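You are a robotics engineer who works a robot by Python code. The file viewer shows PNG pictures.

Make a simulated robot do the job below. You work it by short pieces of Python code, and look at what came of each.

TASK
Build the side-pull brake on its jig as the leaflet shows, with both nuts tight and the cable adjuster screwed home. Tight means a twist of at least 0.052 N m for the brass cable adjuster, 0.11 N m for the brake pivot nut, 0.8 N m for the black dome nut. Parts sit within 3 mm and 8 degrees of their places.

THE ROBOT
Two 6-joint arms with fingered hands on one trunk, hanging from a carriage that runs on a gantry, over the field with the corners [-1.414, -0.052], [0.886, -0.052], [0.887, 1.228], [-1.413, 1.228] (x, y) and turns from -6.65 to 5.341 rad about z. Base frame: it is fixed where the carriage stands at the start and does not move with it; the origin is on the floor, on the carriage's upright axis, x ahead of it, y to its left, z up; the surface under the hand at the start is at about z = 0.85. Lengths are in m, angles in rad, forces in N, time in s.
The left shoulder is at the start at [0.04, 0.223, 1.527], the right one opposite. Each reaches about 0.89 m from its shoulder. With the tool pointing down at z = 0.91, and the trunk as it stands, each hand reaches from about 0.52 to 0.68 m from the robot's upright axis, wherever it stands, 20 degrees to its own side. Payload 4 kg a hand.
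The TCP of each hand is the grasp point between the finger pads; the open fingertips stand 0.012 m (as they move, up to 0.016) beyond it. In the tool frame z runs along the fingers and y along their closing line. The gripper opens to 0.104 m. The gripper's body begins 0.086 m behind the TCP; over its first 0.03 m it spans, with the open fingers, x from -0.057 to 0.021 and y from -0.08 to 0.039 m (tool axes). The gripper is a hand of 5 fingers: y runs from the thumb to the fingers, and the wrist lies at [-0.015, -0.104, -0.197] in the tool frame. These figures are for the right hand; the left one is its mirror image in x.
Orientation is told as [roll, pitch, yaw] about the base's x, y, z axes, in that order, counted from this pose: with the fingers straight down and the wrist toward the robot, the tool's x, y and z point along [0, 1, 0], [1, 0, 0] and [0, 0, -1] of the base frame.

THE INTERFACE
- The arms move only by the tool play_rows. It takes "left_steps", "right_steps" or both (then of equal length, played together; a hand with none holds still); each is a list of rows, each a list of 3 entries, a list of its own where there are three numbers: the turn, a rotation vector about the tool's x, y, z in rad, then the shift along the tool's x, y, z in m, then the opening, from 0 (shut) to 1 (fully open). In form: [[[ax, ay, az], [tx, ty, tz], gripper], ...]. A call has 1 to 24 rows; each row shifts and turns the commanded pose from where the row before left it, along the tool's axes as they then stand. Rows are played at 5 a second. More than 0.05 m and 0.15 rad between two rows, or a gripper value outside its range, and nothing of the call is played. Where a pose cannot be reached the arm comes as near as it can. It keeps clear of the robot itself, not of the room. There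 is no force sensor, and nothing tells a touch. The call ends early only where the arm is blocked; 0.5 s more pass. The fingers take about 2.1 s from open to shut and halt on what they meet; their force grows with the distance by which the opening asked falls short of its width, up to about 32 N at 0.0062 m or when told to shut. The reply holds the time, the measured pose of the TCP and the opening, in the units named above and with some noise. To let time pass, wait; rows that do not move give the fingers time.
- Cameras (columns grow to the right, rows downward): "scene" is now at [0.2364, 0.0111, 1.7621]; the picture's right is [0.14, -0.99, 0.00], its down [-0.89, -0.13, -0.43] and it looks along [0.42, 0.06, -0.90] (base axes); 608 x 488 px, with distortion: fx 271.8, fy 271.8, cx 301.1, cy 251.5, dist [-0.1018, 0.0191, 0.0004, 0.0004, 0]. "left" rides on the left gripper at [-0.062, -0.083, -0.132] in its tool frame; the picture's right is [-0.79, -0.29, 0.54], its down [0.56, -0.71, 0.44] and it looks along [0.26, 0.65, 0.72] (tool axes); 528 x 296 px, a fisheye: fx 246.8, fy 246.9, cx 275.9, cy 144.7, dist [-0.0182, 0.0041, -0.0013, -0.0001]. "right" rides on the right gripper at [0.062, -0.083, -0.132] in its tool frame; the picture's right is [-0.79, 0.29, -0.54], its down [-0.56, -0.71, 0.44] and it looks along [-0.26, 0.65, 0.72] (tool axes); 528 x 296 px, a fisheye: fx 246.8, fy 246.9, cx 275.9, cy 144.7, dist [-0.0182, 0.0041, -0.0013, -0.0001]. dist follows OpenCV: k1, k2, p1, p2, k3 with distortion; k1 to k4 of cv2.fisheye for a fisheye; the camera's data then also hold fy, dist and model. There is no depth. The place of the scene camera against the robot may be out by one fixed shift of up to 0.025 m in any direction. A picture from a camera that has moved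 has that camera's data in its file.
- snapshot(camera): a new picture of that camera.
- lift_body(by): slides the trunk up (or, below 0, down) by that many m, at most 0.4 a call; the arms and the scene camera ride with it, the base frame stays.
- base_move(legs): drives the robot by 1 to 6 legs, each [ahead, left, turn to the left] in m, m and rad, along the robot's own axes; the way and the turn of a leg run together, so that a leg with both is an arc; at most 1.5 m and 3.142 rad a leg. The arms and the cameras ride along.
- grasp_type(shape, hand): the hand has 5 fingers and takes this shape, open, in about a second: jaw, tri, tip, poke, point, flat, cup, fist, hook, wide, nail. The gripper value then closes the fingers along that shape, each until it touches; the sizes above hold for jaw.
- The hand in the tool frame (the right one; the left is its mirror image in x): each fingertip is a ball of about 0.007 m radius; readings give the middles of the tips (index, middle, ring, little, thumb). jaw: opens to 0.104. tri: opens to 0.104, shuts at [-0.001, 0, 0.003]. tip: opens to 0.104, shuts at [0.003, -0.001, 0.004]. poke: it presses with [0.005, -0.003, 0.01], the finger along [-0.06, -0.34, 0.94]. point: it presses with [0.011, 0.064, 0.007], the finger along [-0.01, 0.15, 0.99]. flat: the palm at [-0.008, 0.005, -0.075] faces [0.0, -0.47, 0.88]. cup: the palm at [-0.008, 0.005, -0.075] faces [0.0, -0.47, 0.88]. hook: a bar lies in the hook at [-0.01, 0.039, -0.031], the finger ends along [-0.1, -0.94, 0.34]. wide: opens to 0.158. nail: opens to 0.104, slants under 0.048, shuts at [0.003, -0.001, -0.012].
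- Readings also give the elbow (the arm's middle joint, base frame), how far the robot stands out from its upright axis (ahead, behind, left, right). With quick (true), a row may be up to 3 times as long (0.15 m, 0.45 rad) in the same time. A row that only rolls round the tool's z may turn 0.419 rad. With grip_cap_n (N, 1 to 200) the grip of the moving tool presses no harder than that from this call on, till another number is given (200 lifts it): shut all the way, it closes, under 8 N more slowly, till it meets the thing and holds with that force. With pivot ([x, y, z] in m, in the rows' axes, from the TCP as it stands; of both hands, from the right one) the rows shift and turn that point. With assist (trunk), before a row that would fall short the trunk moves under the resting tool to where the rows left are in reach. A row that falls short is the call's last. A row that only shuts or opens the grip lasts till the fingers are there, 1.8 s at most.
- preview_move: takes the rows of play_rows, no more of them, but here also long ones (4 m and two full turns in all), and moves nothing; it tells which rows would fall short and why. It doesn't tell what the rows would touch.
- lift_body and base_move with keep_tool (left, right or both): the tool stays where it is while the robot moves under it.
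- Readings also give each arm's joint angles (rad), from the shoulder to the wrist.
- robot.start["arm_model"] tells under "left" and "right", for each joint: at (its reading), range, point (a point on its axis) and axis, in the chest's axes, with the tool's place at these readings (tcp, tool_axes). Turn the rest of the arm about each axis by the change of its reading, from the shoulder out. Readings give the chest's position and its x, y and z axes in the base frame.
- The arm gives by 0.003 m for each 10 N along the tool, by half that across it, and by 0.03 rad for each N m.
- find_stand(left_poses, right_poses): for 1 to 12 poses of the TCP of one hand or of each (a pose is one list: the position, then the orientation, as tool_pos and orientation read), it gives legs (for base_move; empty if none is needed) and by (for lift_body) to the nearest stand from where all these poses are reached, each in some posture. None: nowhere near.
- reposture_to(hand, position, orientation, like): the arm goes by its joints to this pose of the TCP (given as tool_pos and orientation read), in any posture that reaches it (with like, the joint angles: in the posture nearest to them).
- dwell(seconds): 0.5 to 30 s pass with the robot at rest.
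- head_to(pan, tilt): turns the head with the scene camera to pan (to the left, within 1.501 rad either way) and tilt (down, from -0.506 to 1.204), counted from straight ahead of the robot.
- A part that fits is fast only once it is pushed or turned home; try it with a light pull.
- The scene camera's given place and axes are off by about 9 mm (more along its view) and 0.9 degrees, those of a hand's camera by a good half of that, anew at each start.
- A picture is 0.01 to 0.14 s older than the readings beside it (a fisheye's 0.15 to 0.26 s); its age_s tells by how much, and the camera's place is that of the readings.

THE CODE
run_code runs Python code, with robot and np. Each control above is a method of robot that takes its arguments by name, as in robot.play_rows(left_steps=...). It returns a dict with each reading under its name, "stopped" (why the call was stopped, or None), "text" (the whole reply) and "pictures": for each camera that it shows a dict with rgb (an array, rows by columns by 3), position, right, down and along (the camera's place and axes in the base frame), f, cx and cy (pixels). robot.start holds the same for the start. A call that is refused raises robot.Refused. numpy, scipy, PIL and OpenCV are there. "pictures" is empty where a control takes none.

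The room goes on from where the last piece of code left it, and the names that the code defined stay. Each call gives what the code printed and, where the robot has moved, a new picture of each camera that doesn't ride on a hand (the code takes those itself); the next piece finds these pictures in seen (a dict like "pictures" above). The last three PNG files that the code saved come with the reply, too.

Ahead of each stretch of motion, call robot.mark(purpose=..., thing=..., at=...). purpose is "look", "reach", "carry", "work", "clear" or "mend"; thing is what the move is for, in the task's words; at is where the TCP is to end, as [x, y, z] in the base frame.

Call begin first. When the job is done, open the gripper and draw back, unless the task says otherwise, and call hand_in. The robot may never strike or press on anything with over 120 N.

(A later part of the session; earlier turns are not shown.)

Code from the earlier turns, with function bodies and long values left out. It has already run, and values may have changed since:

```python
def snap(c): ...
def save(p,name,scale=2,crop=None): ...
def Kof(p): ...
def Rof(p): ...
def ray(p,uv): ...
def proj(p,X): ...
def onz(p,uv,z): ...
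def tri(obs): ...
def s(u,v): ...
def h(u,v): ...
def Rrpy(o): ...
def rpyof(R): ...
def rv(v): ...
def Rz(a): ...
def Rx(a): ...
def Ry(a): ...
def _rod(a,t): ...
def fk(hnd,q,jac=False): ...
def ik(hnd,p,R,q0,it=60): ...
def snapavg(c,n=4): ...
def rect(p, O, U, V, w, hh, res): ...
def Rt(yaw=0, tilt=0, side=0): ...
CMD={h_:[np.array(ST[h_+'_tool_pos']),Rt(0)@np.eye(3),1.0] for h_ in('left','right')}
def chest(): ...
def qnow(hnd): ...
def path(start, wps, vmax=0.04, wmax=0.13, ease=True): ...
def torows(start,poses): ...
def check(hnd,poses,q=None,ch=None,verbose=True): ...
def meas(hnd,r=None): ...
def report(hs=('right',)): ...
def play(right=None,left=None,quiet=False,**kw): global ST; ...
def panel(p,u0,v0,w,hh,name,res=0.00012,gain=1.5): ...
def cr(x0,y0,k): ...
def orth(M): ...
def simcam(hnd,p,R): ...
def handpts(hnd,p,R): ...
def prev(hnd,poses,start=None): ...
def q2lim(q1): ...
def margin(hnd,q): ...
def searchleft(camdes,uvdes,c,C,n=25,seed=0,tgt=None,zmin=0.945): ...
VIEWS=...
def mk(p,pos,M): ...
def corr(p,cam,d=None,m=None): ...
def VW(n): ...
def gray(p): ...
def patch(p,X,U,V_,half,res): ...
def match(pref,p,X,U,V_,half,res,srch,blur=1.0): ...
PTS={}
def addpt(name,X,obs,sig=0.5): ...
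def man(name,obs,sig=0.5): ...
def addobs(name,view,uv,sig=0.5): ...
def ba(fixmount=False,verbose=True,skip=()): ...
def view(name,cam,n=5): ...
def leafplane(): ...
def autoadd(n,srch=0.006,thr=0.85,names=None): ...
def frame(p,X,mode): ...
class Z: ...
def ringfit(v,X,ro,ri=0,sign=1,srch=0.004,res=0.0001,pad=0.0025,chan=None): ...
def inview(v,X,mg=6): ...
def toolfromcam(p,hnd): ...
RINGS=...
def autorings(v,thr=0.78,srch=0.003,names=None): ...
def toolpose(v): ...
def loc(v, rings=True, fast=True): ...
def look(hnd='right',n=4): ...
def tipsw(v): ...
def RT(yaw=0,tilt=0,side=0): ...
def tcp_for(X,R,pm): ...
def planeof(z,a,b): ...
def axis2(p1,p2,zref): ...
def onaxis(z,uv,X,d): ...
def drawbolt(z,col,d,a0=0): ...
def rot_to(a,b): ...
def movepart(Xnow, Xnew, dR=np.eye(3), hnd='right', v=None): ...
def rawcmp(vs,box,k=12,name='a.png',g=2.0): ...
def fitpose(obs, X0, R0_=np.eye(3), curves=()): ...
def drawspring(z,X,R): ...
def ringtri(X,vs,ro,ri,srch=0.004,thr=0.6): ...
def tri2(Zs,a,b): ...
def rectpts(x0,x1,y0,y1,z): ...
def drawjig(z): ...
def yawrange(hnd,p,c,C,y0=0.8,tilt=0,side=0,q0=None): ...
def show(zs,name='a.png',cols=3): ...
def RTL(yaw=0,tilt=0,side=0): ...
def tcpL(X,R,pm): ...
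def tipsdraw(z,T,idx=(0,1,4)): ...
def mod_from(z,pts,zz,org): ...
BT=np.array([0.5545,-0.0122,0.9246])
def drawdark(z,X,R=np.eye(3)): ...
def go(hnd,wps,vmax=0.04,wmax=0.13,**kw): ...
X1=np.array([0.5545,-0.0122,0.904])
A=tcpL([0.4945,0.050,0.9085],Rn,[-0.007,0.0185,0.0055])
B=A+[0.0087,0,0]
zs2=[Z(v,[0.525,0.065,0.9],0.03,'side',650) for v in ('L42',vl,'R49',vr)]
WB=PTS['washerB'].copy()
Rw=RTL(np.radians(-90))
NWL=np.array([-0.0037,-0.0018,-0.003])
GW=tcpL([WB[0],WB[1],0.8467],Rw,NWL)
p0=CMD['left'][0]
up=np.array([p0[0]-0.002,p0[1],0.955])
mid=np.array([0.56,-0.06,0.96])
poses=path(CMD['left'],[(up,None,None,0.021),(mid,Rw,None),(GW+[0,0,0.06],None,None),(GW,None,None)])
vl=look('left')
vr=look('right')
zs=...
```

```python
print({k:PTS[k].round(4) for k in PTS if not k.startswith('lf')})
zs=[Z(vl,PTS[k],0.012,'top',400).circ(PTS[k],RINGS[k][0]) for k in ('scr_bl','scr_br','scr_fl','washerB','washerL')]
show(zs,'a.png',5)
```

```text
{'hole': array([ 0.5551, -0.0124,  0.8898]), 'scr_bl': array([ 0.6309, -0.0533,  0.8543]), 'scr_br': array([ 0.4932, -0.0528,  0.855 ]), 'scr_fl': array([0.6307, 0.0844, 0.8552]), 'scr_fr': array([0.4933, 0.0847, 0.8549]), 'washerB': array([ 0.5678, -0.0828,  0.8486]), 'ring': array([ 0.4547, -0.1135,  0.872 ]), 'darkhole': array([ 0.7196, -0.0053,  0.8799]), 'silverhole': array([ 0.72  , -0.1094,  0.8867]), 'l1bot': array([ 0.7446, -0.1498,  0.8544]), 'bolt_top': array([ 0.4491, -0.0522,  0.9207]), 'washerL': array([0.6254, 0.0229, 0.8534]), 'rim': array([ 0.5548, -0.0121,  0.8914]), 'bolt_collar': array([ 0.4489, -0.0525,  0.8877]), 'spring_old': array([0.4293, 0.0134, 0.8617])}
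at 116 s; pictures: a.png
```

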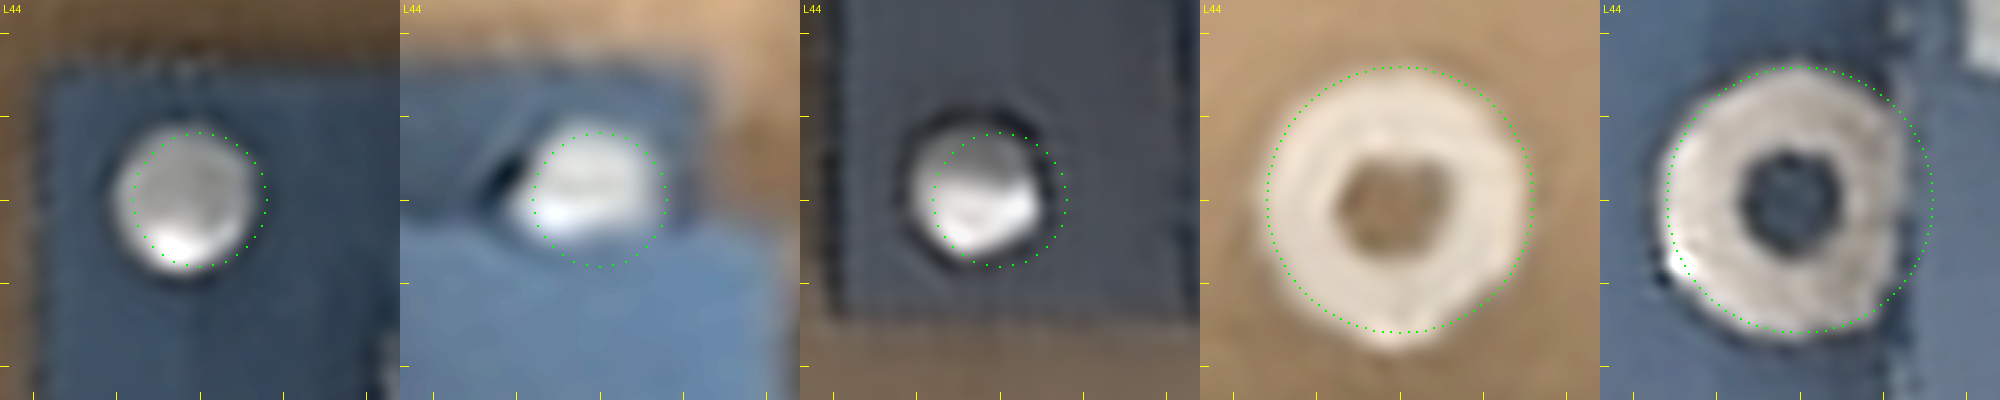

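```python
for z_,k,uv in zip(zs,('scr_bl','scr_br','scr_fl','washerB','washerL'),[(184,199),(595,187),(977-0,191),(1393,206),(1790,203)]):
    if k=='scr_br':continue
    addobs(k,vl,z_.uv(uv[0]%400,uv[1]),0.3)
loc(vl,rings=False)
ZZ=[Z(vr,[0.527,0.066,0.91],0.02,'side',900),Z(vl,[0.527,0.066,0.905],0.025,'side',900)]
for z_ in ZZ:
    drawdark(z_,X1+[0,0,0.001])
    for sx in (-1,):
        z_.line(rectpts(0.5545+sx*0.0322,0.5545+sx*0.036,0.060,0.072,0.887),(255,0,0))
show(ZZ,'a.png',2)
```

```text
L44 leaf 5 [] delta [-3.1  5.  -0.4 -2.4 -1.   1.3] tool-cmd [-1.2  0.5  1.7] [5.6 4.8 2.1]
at 116 s; pictures: a.png
```

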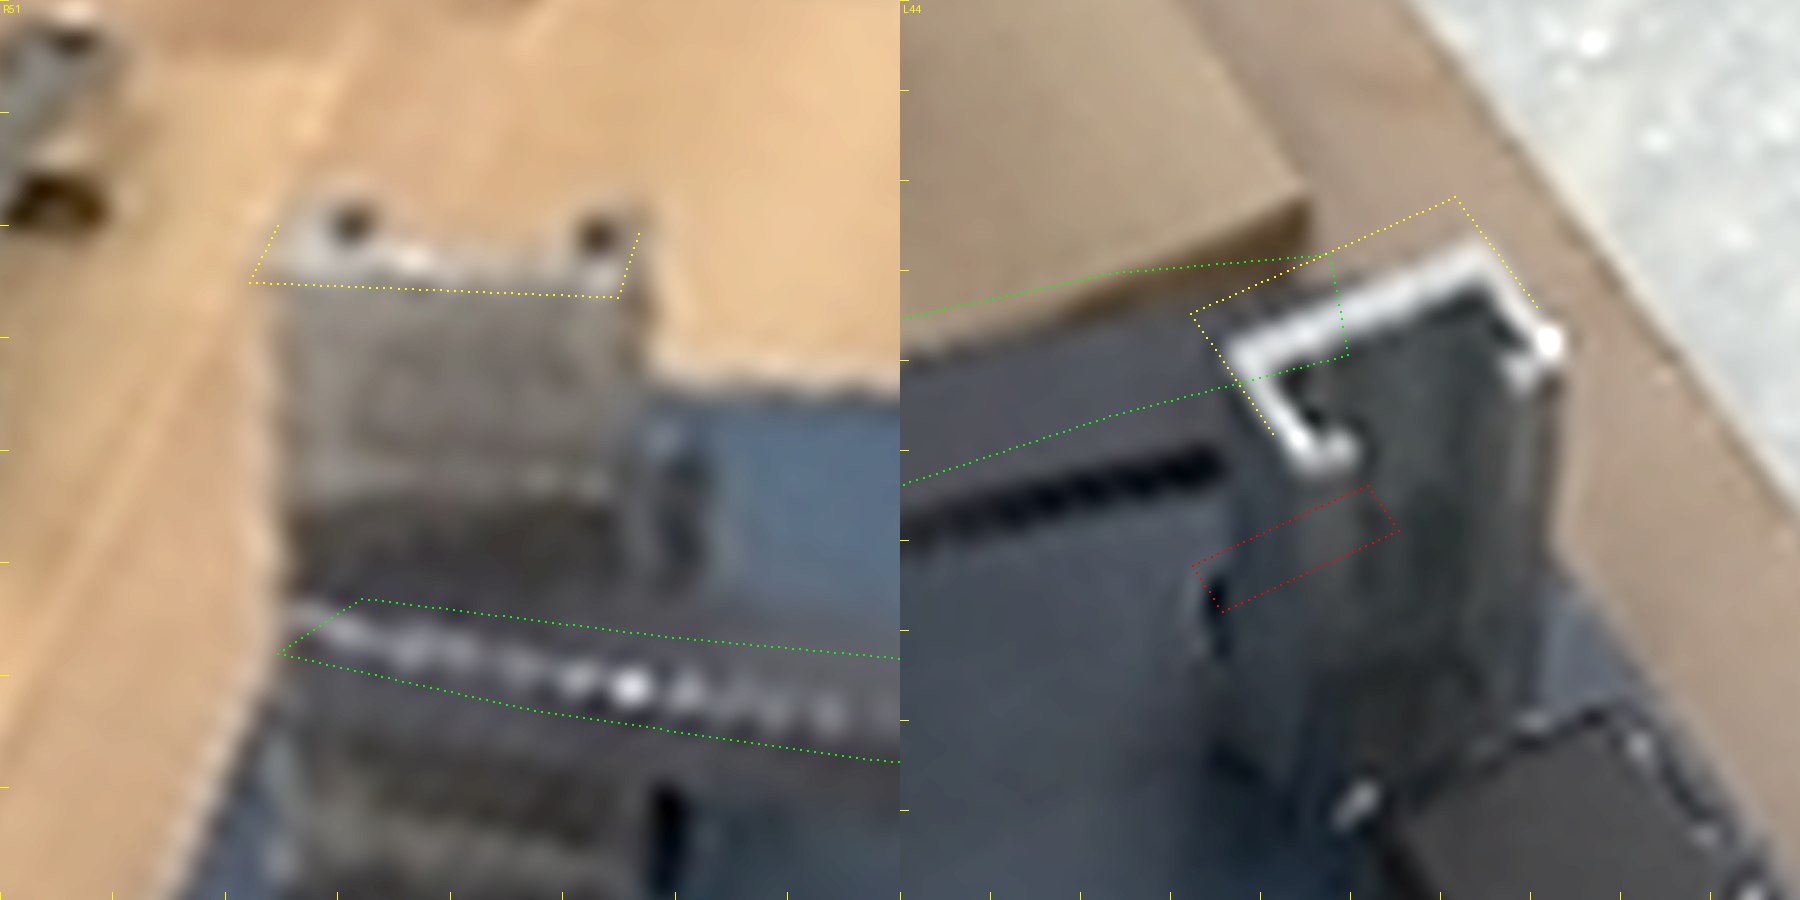

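```python
a=tri2(ZZ,(268,275),(1478,243));b=tri2(ZZ,(643,292),(1222,345))
print('bolt'); zb=[Z(v,[0.5545,-0.0122,0.92],0.012,'side',600) for v in (vr,vl)]
for z_ in zb:z_.circ(BT,0.003)
zb+=[Z(vl,[0.5545,0.066,0.887],0.045,'top',600)]
zb[2].line(rectpts(0.5545-0.0322,0.5545-0.036,0.060,0.072,0.887),(255,0,0)).line(rectpts(0.5545+0.0322,0.5545+0.036,0.060,0.072,0.887),(255,0,0)).line(rectpts(0.5545-0.012,0.5545+0.012,0.058,0.074,0.900),(255,255,0))
show(zb,'a.png',3)
```

```text
tri [0.5266 0.0741 0.918 ] [array([-0., -0.]), array([-0.,  0.])]
tri [0.5262 0.0581 0.9182] [array([-0.5, -0.4]), array([-0.5,  0.6])]
bolt
at 116 s; pictures: a.png
```

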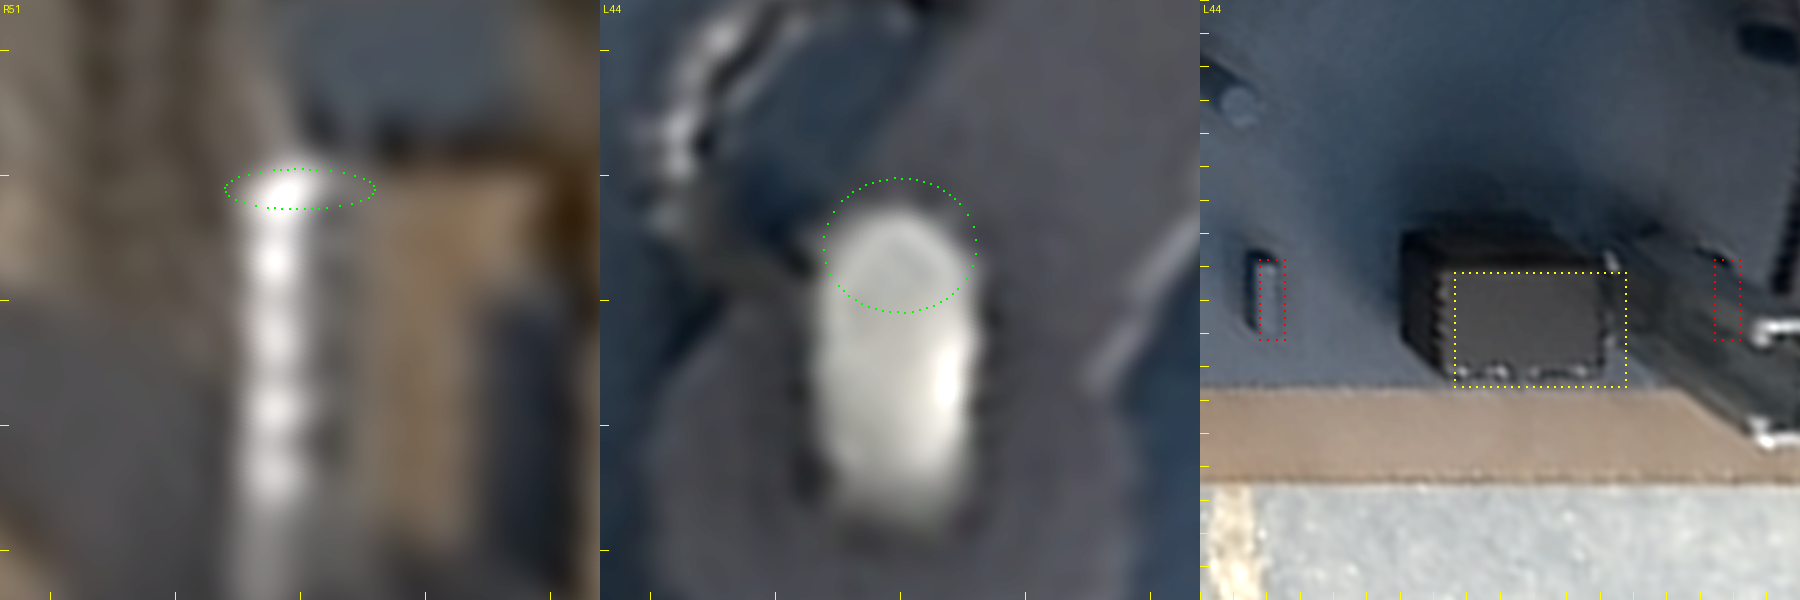

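```python
c,C=chest();d=np.radians
Lp={'washB':(GW,Rw),'bolt0':(np.array([0.558,-0.014,0.903]),RTL(d(-15))),'silv':(np.array([0.756,-0.087,0.89]),RTL(d(55))),'silvJ':(np.array([0.5905,0.01,0.915]),RTL(d(55))),'silvJh':(np.array([0.5905,0.01,0.965]),RTL(d(55))),'washL':(np.array([0.632,0.021,0.848]),RTL(0,0,d(-10))),'hex':(np.array([0.581,-0.06,0.85]),RTL(d(-90)))}
def m2(hnd,q): 
    return (q[1]-q2lim(q[0]))
for dy in (0,-0.05):
  for dz in (-0.04,-0.07,-0.1,-0.14):
    cc=c+[0,dy,dz];o=[]
    for k,(p_,R_) in Lp.items():
        q0=qnow('left').copy();q0[2]=1.0
        w=check('left',path(CMD['left'],[(p_,R_,None)],0.02,0.1),q=q0,ch=(cc,C),verbose=False);q=w[3]
        o.append('%s e%.0f el%.2f q2 %.2f m%.2f'%(k,w[0]*1000,q[2],m2('left',q),w[1]))
    w=check('right',[CMD['right']],ch=(cc,C),verbose=False)
    print(dy,dz,' | '.join(o),'| R',w[0].round(4) if hasattr(w[0],'round') else w[0],w[3].round(2),m2('right',w[3]).round(2),'yawrange',yawrange('left',[0.5545,-0.012,0.925],cc,C,y0=-0.5,q0=np.array([0.3,0,1.3,0.3,-1.3,-0.5])))
```

```text
0 -0.04 washB e31 el0.33 q2 0.45 m0.25 | bolt0 e0 el1.70 q2 0.25 m0.25 | silv e0 el1.00 q2 0.43 m0.26 | silvJ e0 el1.57 q2 0.04 m0.04 | silvJh e0 el1.69 q2 0.02 m0.02 | washL e0 el1.60 q2 0.47 m0.25 | hex e2 el0.23 q2 0.49 m0.19 | R 0.0 [ 0.43 -0.25  1.13  1.15 -1.03 -1.33] -0.03 yawrange [-117, 34]
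0 -0.07 washB e10 el0.51 q2 0.46 m0.18 | bolt0 e0 el1.78 q2 0.26 m0.19 | silv e0 el1.11 q2 0.44 m0.19 | silvJ e0 el1.65 q2 0.02 m0.02 | silvJh e0 el1.76 q2 0.00 m0.00 | washL e0 el1.70 q2 0.50 m0.19 | hex e0 el0.74 q2 0.50 m0.18 | R 0.0 [ 0.4  -0.27  1.26  1.07 -1.07 -1.22] -0.06 yawrange [-105, 28]
0 -0.1 washB e0 el0.59 q2 0.47 m0.12 | bolt0 e0 el1.85 q2 0.26 m0.13 | silv e0 el1.20 q2 0.45 m0.13 | silvJ e0 el1.72 q2 0.01 m0.01 | silvJh e0 el1.81 q2 -0.01 m-0.01 | washL e0 el1.79 q2 0.53 m0.13 | hex e0 el0.92 q2 0.51 m0.12 | R 0.0 [ 0.39 -0.3   1.36  1.   -1.12 -1.13] -0.09 yawrange [-100, 25]
0 -0.14 washB e0 el0.86 q2 0.48 m0.04 | bolt0 e0 el1.93 q2 0.27 m0.05 | silv e0 el1.31 q2 0.47 m0.06 | silvJ e0 el1.80 q2 -0.00 m-0.00 | silvJh e0 el1.87 q2 -0.02 m-0.02 | washL e0 el1.90 q2 0.57 m0.06 | hex e0 el1.09 q2 0.53 m0.04 | R 0.0 [ 0.39 -0.33  1.47  0.92 -1.18 -1.02] -0.12 yawrange [-91, 22]
-0.05 -0.04 washB e0 el0.77 q2 0.48 m0.19 | bolt0 e0 el1.86 q2 0.26 m0.21 | silv e0 el1.26 q2 0.42 m0.21 | silvJ e0 el1.73 q2 0.01 m0.01 | silvJh e0 el1.86 q2 -0.02 m-0.02 | washL e0 el1.74 q2 0.51 m0.21 | hex e0 el1.02 q2 0.47 m0.19 | R 0.0 [ 0.25 -0.3   1.38  1.06 -1.09 -1.27] -0.11 yawrange [-108, 25]
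-0.05 -0.07 washB e0 el0.96 q2 0.49 m0.13 | bolt0 e0 el1.94 q2 0.27 m0.15 | silv e0 el1.36 q2 0.44 m0.16 | silvJ e0 el1.81 q2 -0.01 m-0.01 | silvJh e0 el1.92 q2 -0.03 m-0.03 | washL e0 el1.84 q2 0.55 m0.16 | hex e0 el1.16 q2 0.48 m0.13 | R 0.0 [ 0.23 -0.33  1.49  0.99 -1.14 -1.18] -0.14 yawrange [-103, 22]
-0.05 -0.1 washB e0 el1.10 q2 0.49 m0.07 | bolt0 e0 el2.02 q2 0.27 m0.10 | silv e0 el1.44 q2 0.45 m0.10 | silvJ e0 el1.88 q2 -0.02 m-0.02 | silvJh e0 el1.98 q2 -0.05 m-0.05 | washL e0 el1.93 q2 0.59 m0.11 | hex e0 el1.27 q2 0.49 m0.07 | R 0.0 [ 0.23 -0.36  1.58  0.93 -1.19 -1.1 ] -0.17 yawrange [-97, 20]
-0.05 -0.14 washB e0 el1.25 q2 0.50 m0.00 | bolt0 e0 el2.10 q2 0.29 m0.03 | silv e0 el1.54 q2 0.47 m0.04 | silvJ e0 el1.96 q2 -0.04 m-0.04 | silvJh e0 el2.04 q2 -0.06 m-0.06 | washL e0 el2.04 q2 0.65 m0.05 | hex e0 el1.40 q2 0.51 m0.01 | R 0.0 [ 0.24 -0.4   1.68  0.85 -1.26 -1.01] -0.21 yawrange [-91, 17]
at 116 s; pictures: none, as the robot has not moved
```

```python
for dx,dy,dz in [(0,-0.08,0),(-0.02,-0.08,0),(-0.03,-0.09,0),(-0.02,-0.06,-0.025),(-0.04,-0.07,-0.02)]:
    cc=c+[dx,dy,dz];o=[]
    for k,(p_,R_) in Lp.items():
        q0=qnow('left').copy();q0[2]=1.0
        w=check('left',path(CMD['left'],[(p_,R_,None)],0.02,0.1),q=q0,ch=(cc,C),verbose=False);q=w[3]
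        o.append('%s e%.0f el%.2f q2 %.2f m%.2f'%(k,w[0]*1000,q[2],m2('left',q),w[1]))
    cam=simcam('right',CMD['right'][0]+[dx,dy,dz],CMD['right'][1])
    print(dx,dy,dz,' | '.join(o),'yawrange',yawrange('left',[0.5545,-0.012,0.925],cc,C,y0=-0.5,q0=np.array([0.3,0,1.3,0.3,-1.3,-0.5])),'uv',proj(cam,[BT,[0.58,0.066,0.9],[0.568,-0.083,0.85]]).round().tolist())
print(proj(VW(vr),[BT,[0.58,0.066,0.9],[0.568,-0.083,0.85]]).round())
```

```text
0 -0.08 0 washB e0 el0.76 q2 0.46 m0.25 | bolt0 e0 el1.83 q2 0.26 m0.26 | silv e0 el1.24 q2 0.42 m0.28 | silvJ e0 el1.70 q2 0.02 m0.02 | silvJh e0 el1.85 q2 -0.01 m-0.01 | washL e0 el1.68 q2 0.49 m0.28 | hex e0 el1.00 q2 0.44 m0.25 yawrange [-117, 25] uv [[75.0, 95.0], [23.0, 89.0], [110.0, 167.0]]
-0.02 -0.08 0 washB e0 el0.69 q2 0.51 m0.26 | bolt0 e0 el1.82 q2 0.33 m0.28 | silv e0 el1.21 q2 0.46 m0.29 | silvJ e0 el1.71 q2 0.08 m0.08 | silvJh e0 el1.86 q2 0.06 m0.06 | washL e0 el1.66 q2 0.55 m0.29 | hex e0 el0.95 q2 0.48 m0.26 yawrange [-117, 42] uv [[78.0, 92.0], [28.0, 86.0], [111.0, 160.0]]
-0.03 -0.09 0 washB e0 el0.77 q2 0.51 m0.26 | bolt0 e0 el1.84 q2 0.36 m0.29 | silv e0 el1.24 q2 0.49 m0.29 | silvJ e0 el1.74 q2 0.10 m0.10 | silvJh e0 el1.89 q2 0.09 m0.09 | washL e0 el1.67 q2 0.58 m0.30 | hex e0 el1.00 q2 0.50 m0.26 yawrange [-117, 54] uv [[73.0, 87.0], [25.0, 82.0], [104.0, 154.0]]
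-0.02 -0.06 -0.025 washB e0 el0.69 q2 0.51 m0.21 | bolt0 e0 el1.84 q2 0.33 m0.24 | silv e0 el1.22 q2 0.46 m0.24 | silvJ e0 el1.73 q2 0.07 m0.07 | silvJh e0 el1.86 q2 0.05 m0.05 | washL e0 el1.70 q2 0.56 m0.25 | hex e0 el0.96 q2 0.51 m0.22 yawrange [-111, 42] uv [[100.0, 77.0], [45.0, 72.0], [129.0, 148.0]]
-0.04 -0.07 -0.02 washB e0 el0.68 q2 0.54 m0.22 | bolt0 e0 el1.85 q2 0.40 m0.26 | silv e0 el1.22 q2 0.50 m0.26 | silvJ e0 el1.75 q2 0.13 m0.13 | silvJh e0 el1.89 q2 0.12 m0.12 | washL e0 el1.68 q2 0.62 m0.26 | hex e0 el0.95 q2 0.54 m0.23 yawrange [-114, 74] uv [[93.0, 76.0], [43.0, 71.0], [121.0, 143.0]]
[[138. 118.]
 [ 76. 109.]
 [166. 181.]]
at 116 s; pictures: none, as the robot has not moved
```

```python
c0,_=chest()
H=handpts('right',CMD['right'][0]+[-0.03,-0.08,0],CMD['right'][1]);print('leaflet clearance',((H[:,1]+0.167)*0.868+(H[:,2]-0.85)*0.497).round(3))
robot.mark(purpose='reach',thing='washer',at=GW.tolist())
ST=robot.base_move(legs=[[0.08,-0.03,0]],keep_tool='left');print(ST['text'])
c1,_=chest();print(c1-c0)
print('left',meas('left')[0]-CMD['left'][0],'right',meas('right')[0]-CMD['right'][0])
```

```text
leaflet clearance [0.047 0.09  0.028 0.081 0.179 0.151 0.062]
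time_s: 118.6
left_tool_pos: [0.5604, -0.0602, 0.9613]
left_orientation: [-0.001, 0.005, 3.141]
left_width: 0.022
left_shape: tri
left_fingertips: [[-0.0072, 0.0183, 0.0043], [0.0102, 0.0187, 0.0034], [0.0261, -0.0072, -0.0548], [0.0423, -0.0103, -0.0621], [0.0003, -0.0199, 0.0031]]
left_joint angles: [0.349, 0.316, 0.0, 1.457, 0.965, -1.787, -1.452]
left_elbow: [0.5944, 0.2381, 1.1481]
right_tool_pos: [0.3521, -0.1675, 0.9557]
right_orientation: [0.182, -0.745, -0.6]
right_width: 0.0095
right_shape: nail
right_fingertips: [[0.0078, 0.0116, -0.0123], [-0.0104, -0.0036, -0.048], [-0.027, -0.0072, -0.0552], [-0.0427, -0.0101, -0.0617], [0.0006, -0.0125, -0.0124]]
right_joint angles: [0.48, -0.216, 0.0, 0.927, 1.274, -0.974, -1.504]
right_elbow: [0.117, 0.1971, 1.1635]
trunk travel left (down, up): [-0.62, 0.18]
robot x, y, heading: [0.2672, 0.4188, -1.572]
stands out: [0.636, 0.094, 0.451, 0.289]
chest position: [0.264, 0.4189, 1.4472]
chest axes: [[-0.0008, -1.0, 0.0002], [1.0, -0.0008, -0.0001], [0.0001, 0.0002, 1.0]]
head pan, tilt: [0.145, 1.129]
[-0.0304 -0.0816  0.0002]
left [ 0.0004 -0.0002  0.0013] right [-0.0304 -0.0801 -0.0011]
at 119 s; pictures: scene
```

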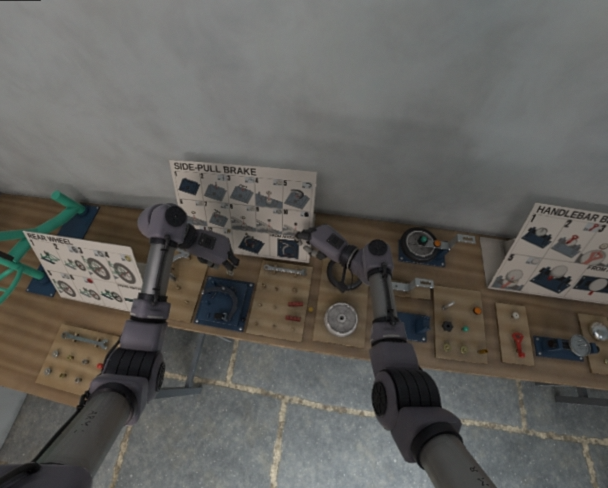

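```python
CMD['right'][0]=CMD['right'][0]+np.array([-0.0304,-0.0812,0])
ST=robot.grasp_type(shape='nail',hand='left');CMD['left'][2]=1.0
print(ST['left_width'],ST['left_fingertips'])
Hh=GW+[0,0,0.014]
poses=path(CMD['left'],[(GW+[0,0,0.06],Rw,0.5,0.015),(Hh,None,0.22,0.012)])
print(len(poses),prev('left',poses))
go('left',[(GW+[0,0,0.06],Rw,0.5,0.015),(Hh,None,0.22,0.012)],grip_cap_n=5)
vl=look('left');vr=look('right')
T=tipsw(vl);print(T[[0,4]],VIEWS[vl][1]['tips'][[0,4]])
zs=[tipsdraw(Z(v,WB+[0,0,0.005],0.03,'side',900),T,(0,4)).circ(WB,0.008) for v in (vr,vl)]
show(zs,'a.png',2);save(VIEWS[vr][1],'b.png',2)
```

```text
0.0939 [[-0.0113, 0.0569, 0.0037], [0.0101, -0.0056, -0.0437], [0.0261, -0.0072, -0.0548], [0.0423, -0.0103, -0.0621], [-0.0001, -0.0591, 0.0026]]
9 every row is in reach
NOTE ["left joints allow a turn about the tool's z of: [0.175, -3.84]"]
left t 122.1 cmd [ 0.5675 -0.0872  0.8572] meas-cmd mm [0.4 0.2 1.2] rot mrad [ 3. -2.  1.] w 0.0283 chest z 1.4472 stopped None
L45 leaf 4 [] delta [-0.2  0.4 -2.1 -0.5  0.6  0.1] tool-cmd [1.6 2.1 1.9] [4.8 0.3 1.6]
R52 leaf 78 ['scr_bl'] delta [-0.6  0.1 -0.2 -1.1  0.8 -0.2] tool-cmd [-2.8  3.1 -1.3] [-1.8  2.7 -6.7]
[[ 0.551  -0.0771  0.8707]
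 [ 0.5922 -0.0851  0.8717]] [[-0.008   0.0181 -0.0117]
 [ 0.     -0.0231 -0.0126]]
at 122 s; pictures: scene, a.png, b.png
```

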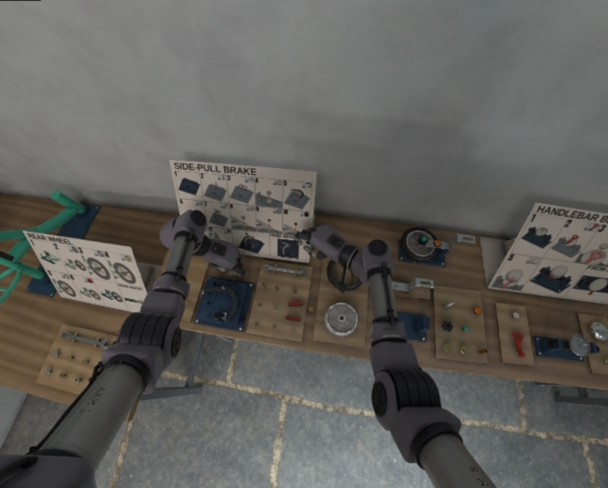

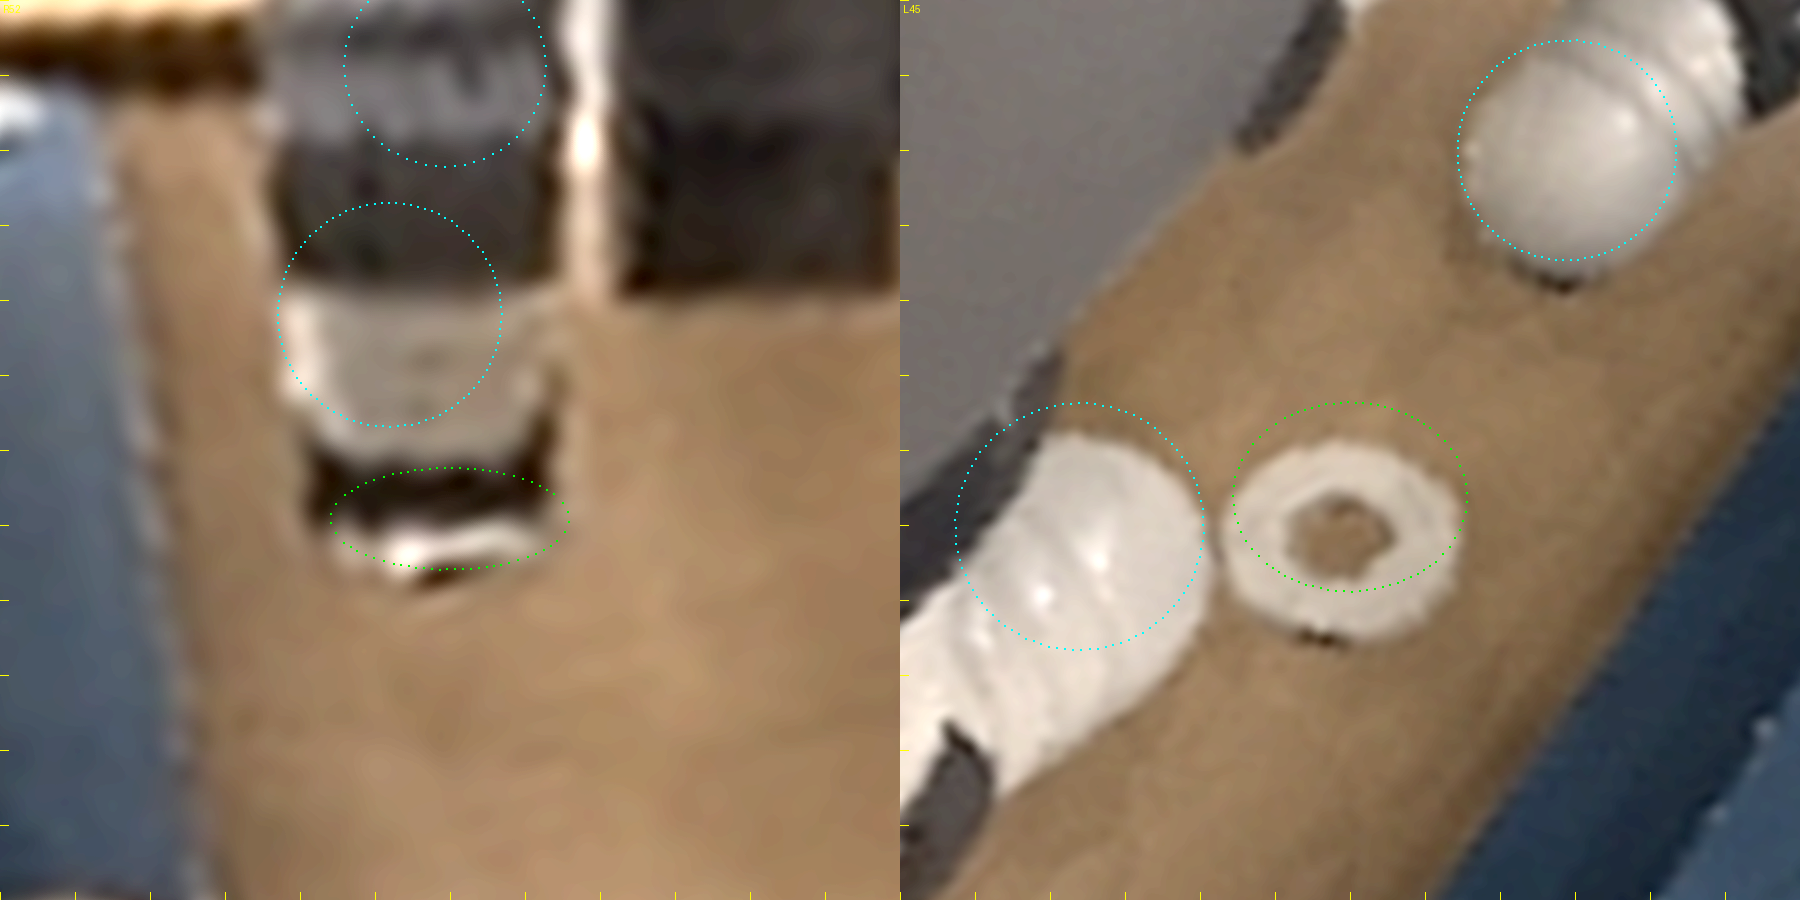

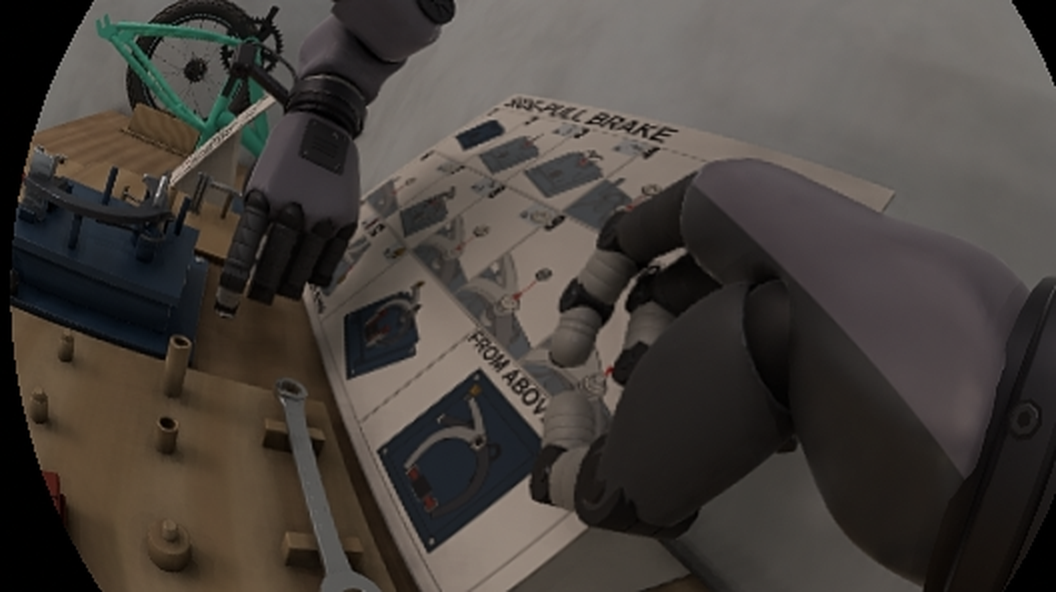

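```python
addobs('washerB',vl,zs[1].uv(1341-900,538),0.2)
print(autorings(vl,thr=0.6,srch=0.005))
loc(vl,rings=False)
pp,RR=toolpose(vl);w=RR.T@(WB-pp);print('washer in tool',w*1000, 'tool z',pp[2])
T=tipsw(vl)
zs=[tipsdraw(Z(v,WB+[0,0,0.005],0.03,'side',900),T,(0,4)).circ(WB,0.008) for v in (vr,vl)]
show(zs,'a.png',2);save(VIEWS[vl][1],'b.png',2)
```

```text
['washerB', 'washerL', 'scr_bl', 'scr_br']
L45 leaf 4 [] delta [ 0.2  1.4 -1.5 -2.4 -0.3  0.2] tool-cmd [-0.3  1.2  2. ] [5.2 1.3 2.2]
washer in tool [-3.1835 -0.5739 10.6125] tool z 0.8591871880251982
at 122 s; pictures: a.png, b.png
```

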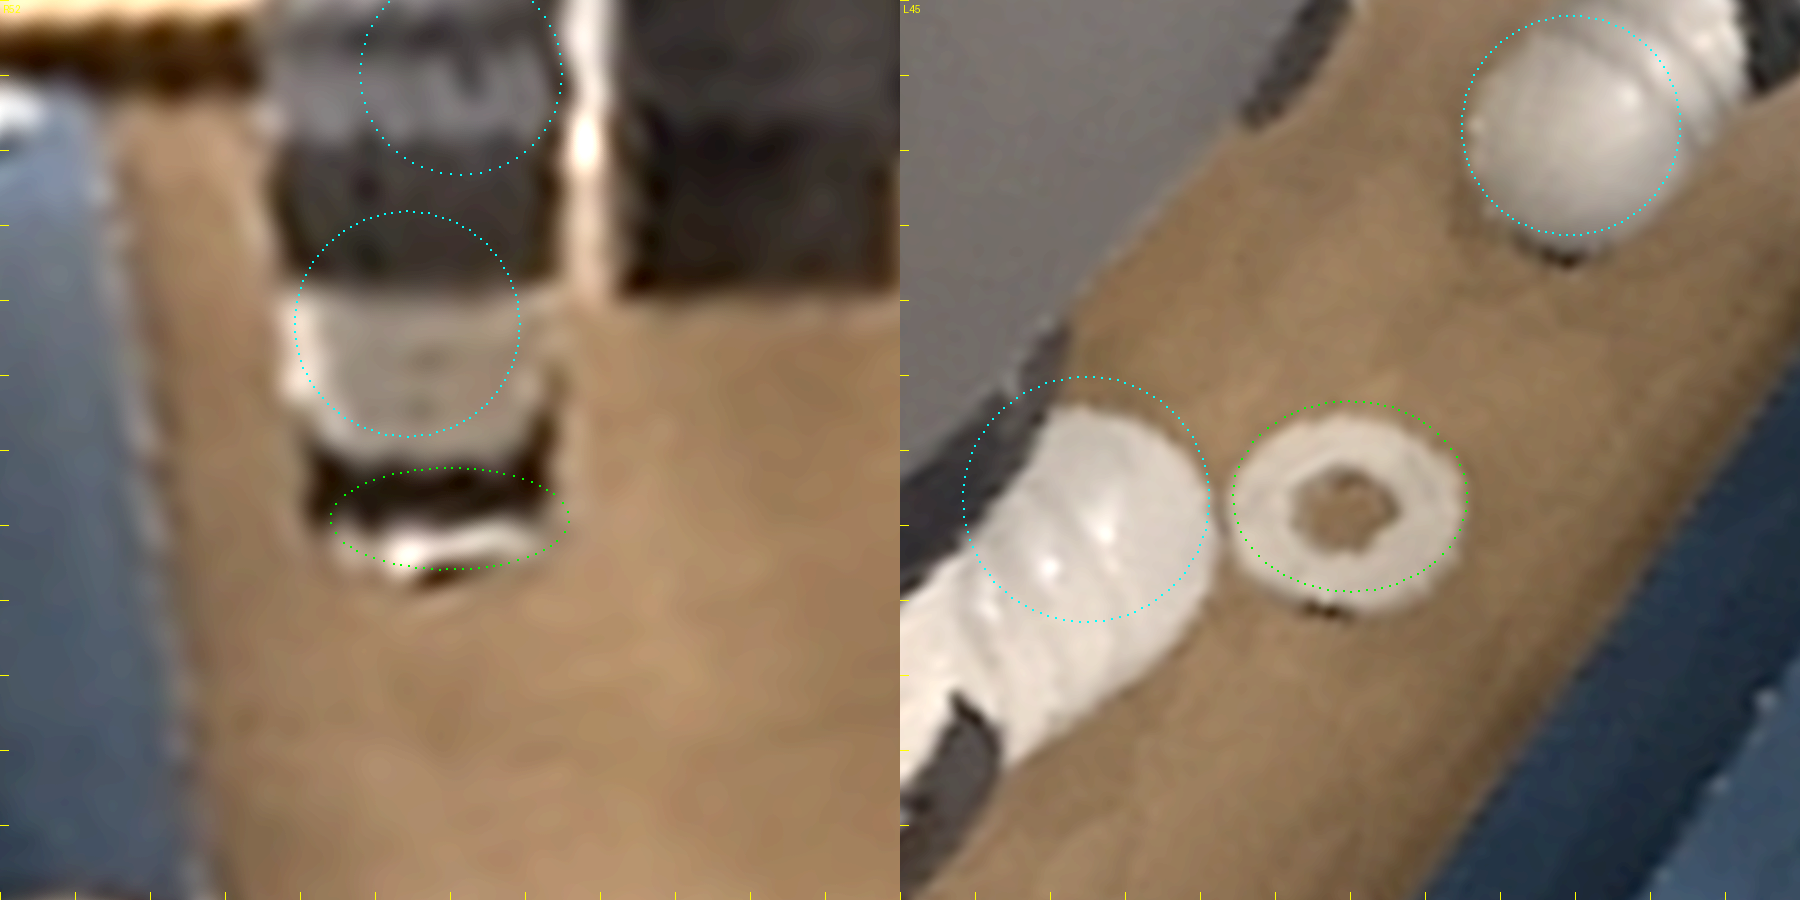

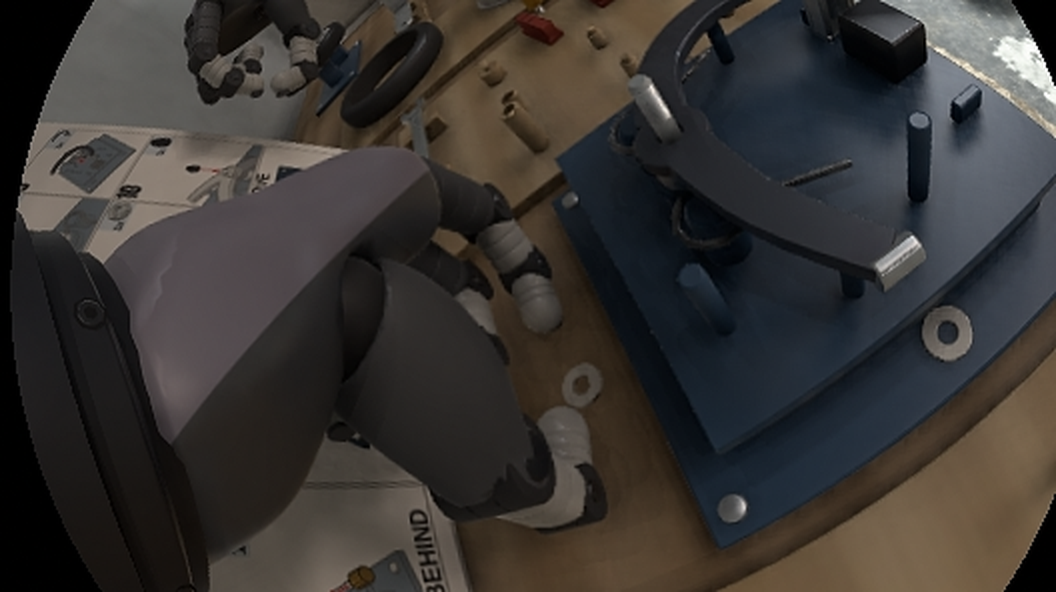

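```python
G=CMD['left'][0]+np.array([-0.0012,-0.0003,0]);G[2]=0.8405
go('left',[(G+[0,0,0.005],None,None,0.012),(G,None,None,0.0026)])
vl=look('left');vr=look('right')
def mavg(hnd,n=8):
    P=[];
    for i in range(n):
        r=robot.snapshot(camera='scene');P.append(r[hnd+'_tool_pos'])
    return np.mean(P,0)-CMD[hnd][0]
print(VIEWS[vl][1].keys())
print('avg meas-cmd',mavg('left')*1000)
T=tipsw(vl)
zs=[tipsdraw(Z(v,WB+[0,0,0.005],0.03,'side',900),T,(0,4)).circ(WB,0.008) for v in (vr,vl)]
show(zs,'a.png',2)
```

```text
NOTE ["left joints allow a turn about the tool's z of: [0.0, -3.665]"]
left t 123.2 cmd [ 0.5663 -0.0875  0.8405] meas-cmd mm [ 1.4 -0.1  3.4] rot mrad [ 3. -2. -1.] w 0.0247 chest z 1.4473 stopped None
L46 leaf 2 [] delta [-0.1  0.7 -1.7 -0.4  0.6  0.2] tool-cmd [ 3.5 -0.1  3.6] [ 5.3 -1.4 -0.3]
R53 leaf 74 ['scr_bl'] delta [-1.  -0.3 -0.1 -1.   0.9 -0.3] tool-cmd [-2.2  3.2 -1.4] [-2.1  2.  -6.4]
dict_keys(['position', 'right', 'down', 'along', 'f', 'cx', 'cy', 'fy', 'dist', 'model', 'age_s', 'rgb', 'g', 'tips', 'cmd', 'meas'])
Traceback (most recent call last):
  File "code104", line 10, in <module>
    print('avg meas-cmd',mavg('left')*1000)
                         ~~~~^^^^^^^^
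  File "code104", line 7, in mavg
    r=robot.snapshot(camera='scene');P.append(r[hnd+'_tool_pos'])
                                              ~^^^^^^^^^^^^^^^^^
KeyError: 'left_tool_pos'
at 123 s; pictures: scene
```

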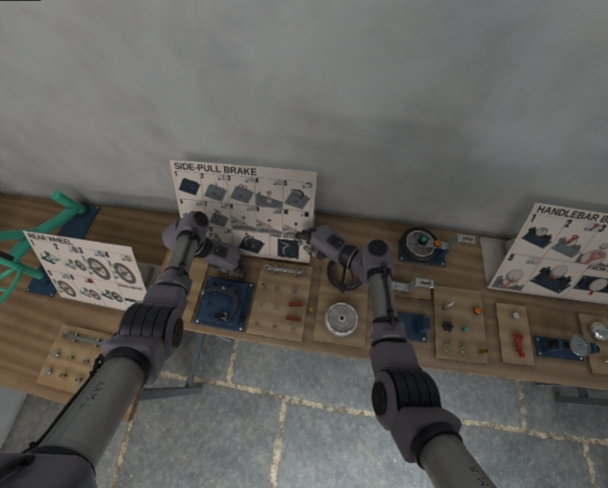

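```python
print(autorings(vl,thr=0.6,srch=0.005));loc(vl,rings=False)
pp,RR=toolpose(vl);print('washer in tool',RR.T@(WB-pp)*1000)
T=tipsw(vl);print(VIEWS[vl][1]['tips'][[0,4]])
zs=[tipsdraw(Z(v,WB+[0,0,0.005],0.03,'side',900),T,(0,4)).circ(WB,0.008) for v in (vr,vl)]
show(zs,'a.png',2)
```

```text
['washerB', 'washerL', 'scr_bl', 'scr_br']
L46 leaf 2 [] delta [ 0.4  2.  -1.1 -2.2  0.3  0.5] tool-cmd [ 1.5 -0.3  3.9] [ 5.9 -0.1  0.3]
washer in tool [-5.0506  0.0258 -4.1322]
[[-0.0085  0.0178 -0.0125]
 [-0.0009 -0.0189 -0.0142]]
at 123 s; pictures: a.png
```

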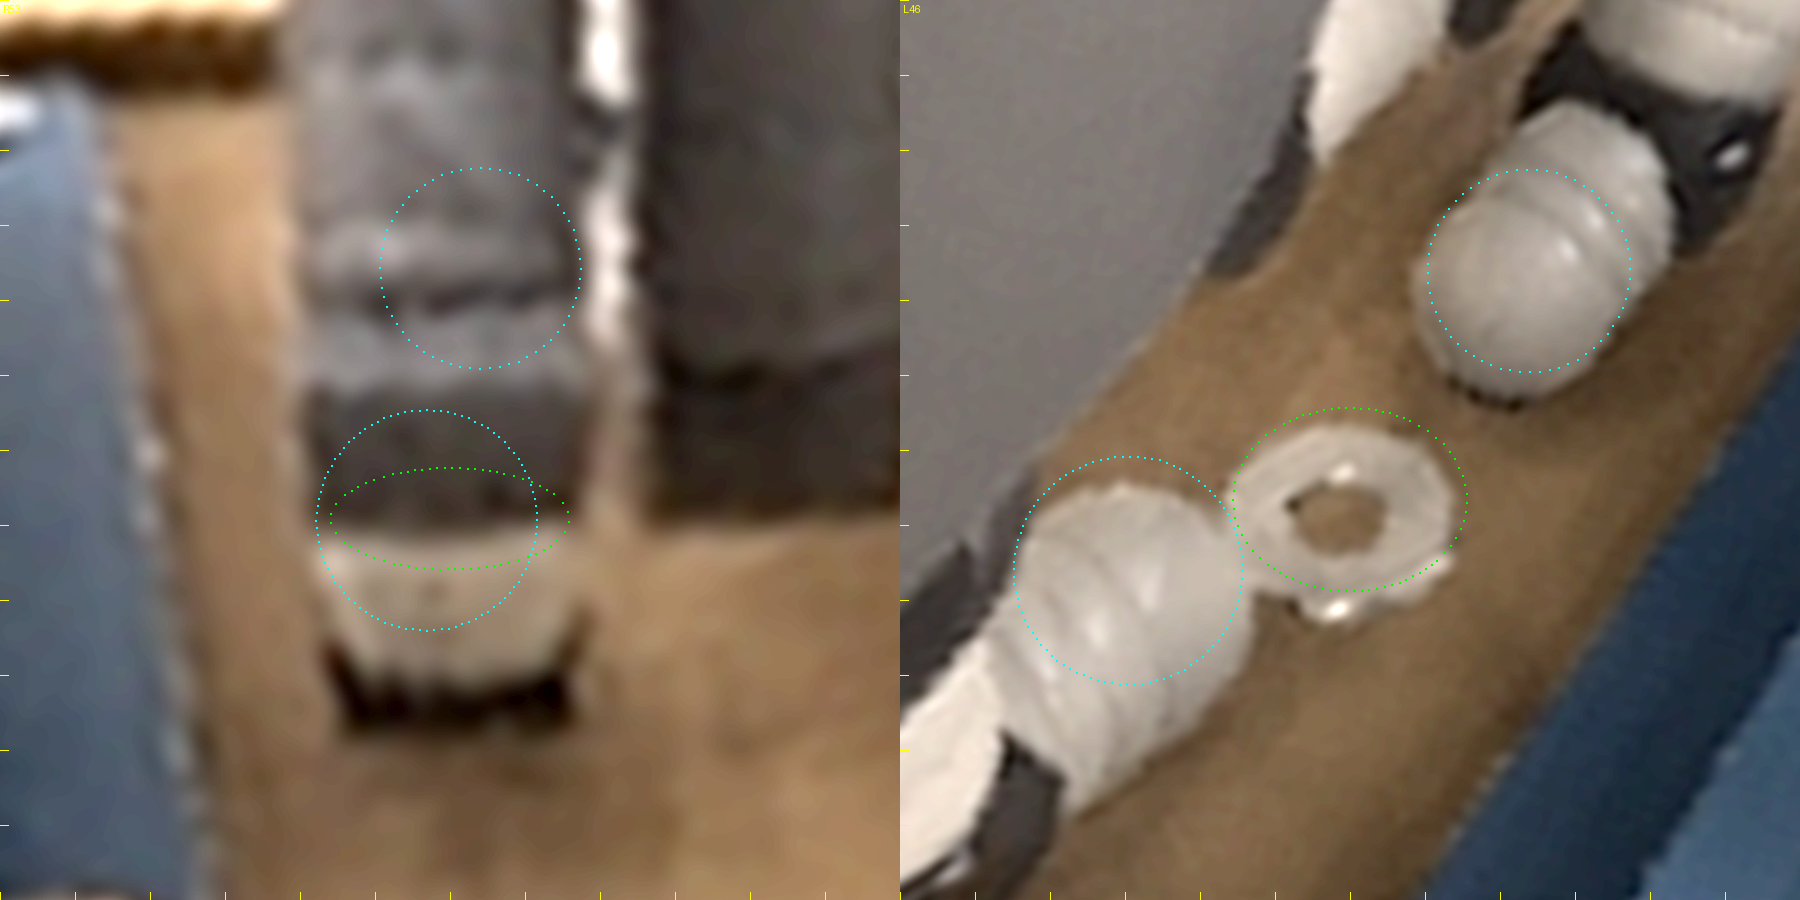

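```python
p0,R0c,_=CMD['left']
play(left=[(p0,R0c,0.0)]*3,grip_cap_n=5)
print(ST['left_fingertips'])
robot.mark(purpose='carry',thing='washer',at=[0.558,-0.014,0.905])
go('left',[(p0+[0,0,0.024],None,None,0.008)])
RINGS.pop('washerB',None)
vl=look('left');vr=look('right')
pp,RR=toolpose(vl);Wn=pp+RR@np.array([-0.004,-0.002,-0.004])
zs=[Z(v,Wn,0.025,'side',900).circ(Wn,0.008) for v in (vr,vl)]
show(zs,'a.png',2)
```

```text
NOTE ["left joints allow a turn about the tool's z of: [0.0, -3.665]"]
left t 124.3 cmd [ 0.5663 -0.0875  0.8405] meas-cmd mm [ 1.7 -2.3  3.5] rot mrad [ 3. -4. -1.] w 0.0105 chest z 1.4473 stopped None
[[-0.0072, 0.0098, -0.0121], [0.0098, -0.0033, -0.0468], [0.0261, -0.0072, -0.0548], [0.0424, -0.0096, -0.0614], [-0.001, -0.0136, -0.0131]]
NOTE ["left joints allow a turn about the tool's z of: [0.175, -3.84]"]
left t 125.4 cmd [ 0.5663 -0.0875  0.8645] meas-cmd mm [0.9 1.3 0.4] rot mrad [ 5. -2.  1.] w 0.0085 chest z 1.4472 stopped None
L47 leaf 2 [] delta [-0.7  1.2 -1.4 -0.4  0.4  0.5] tool-cmd [2.1 1.8 0.4] [4.8 0.6 0.8]
R54 leaf 77 ['scr_bl'] delta [-0.8 -0.3  0.2 -0.9  0.8 -0.3] tool-cmd [-2.6  3.2 -1.2] [-1.9  2.2 -6.1]
at 125 s; pictures: scene, a.png
```

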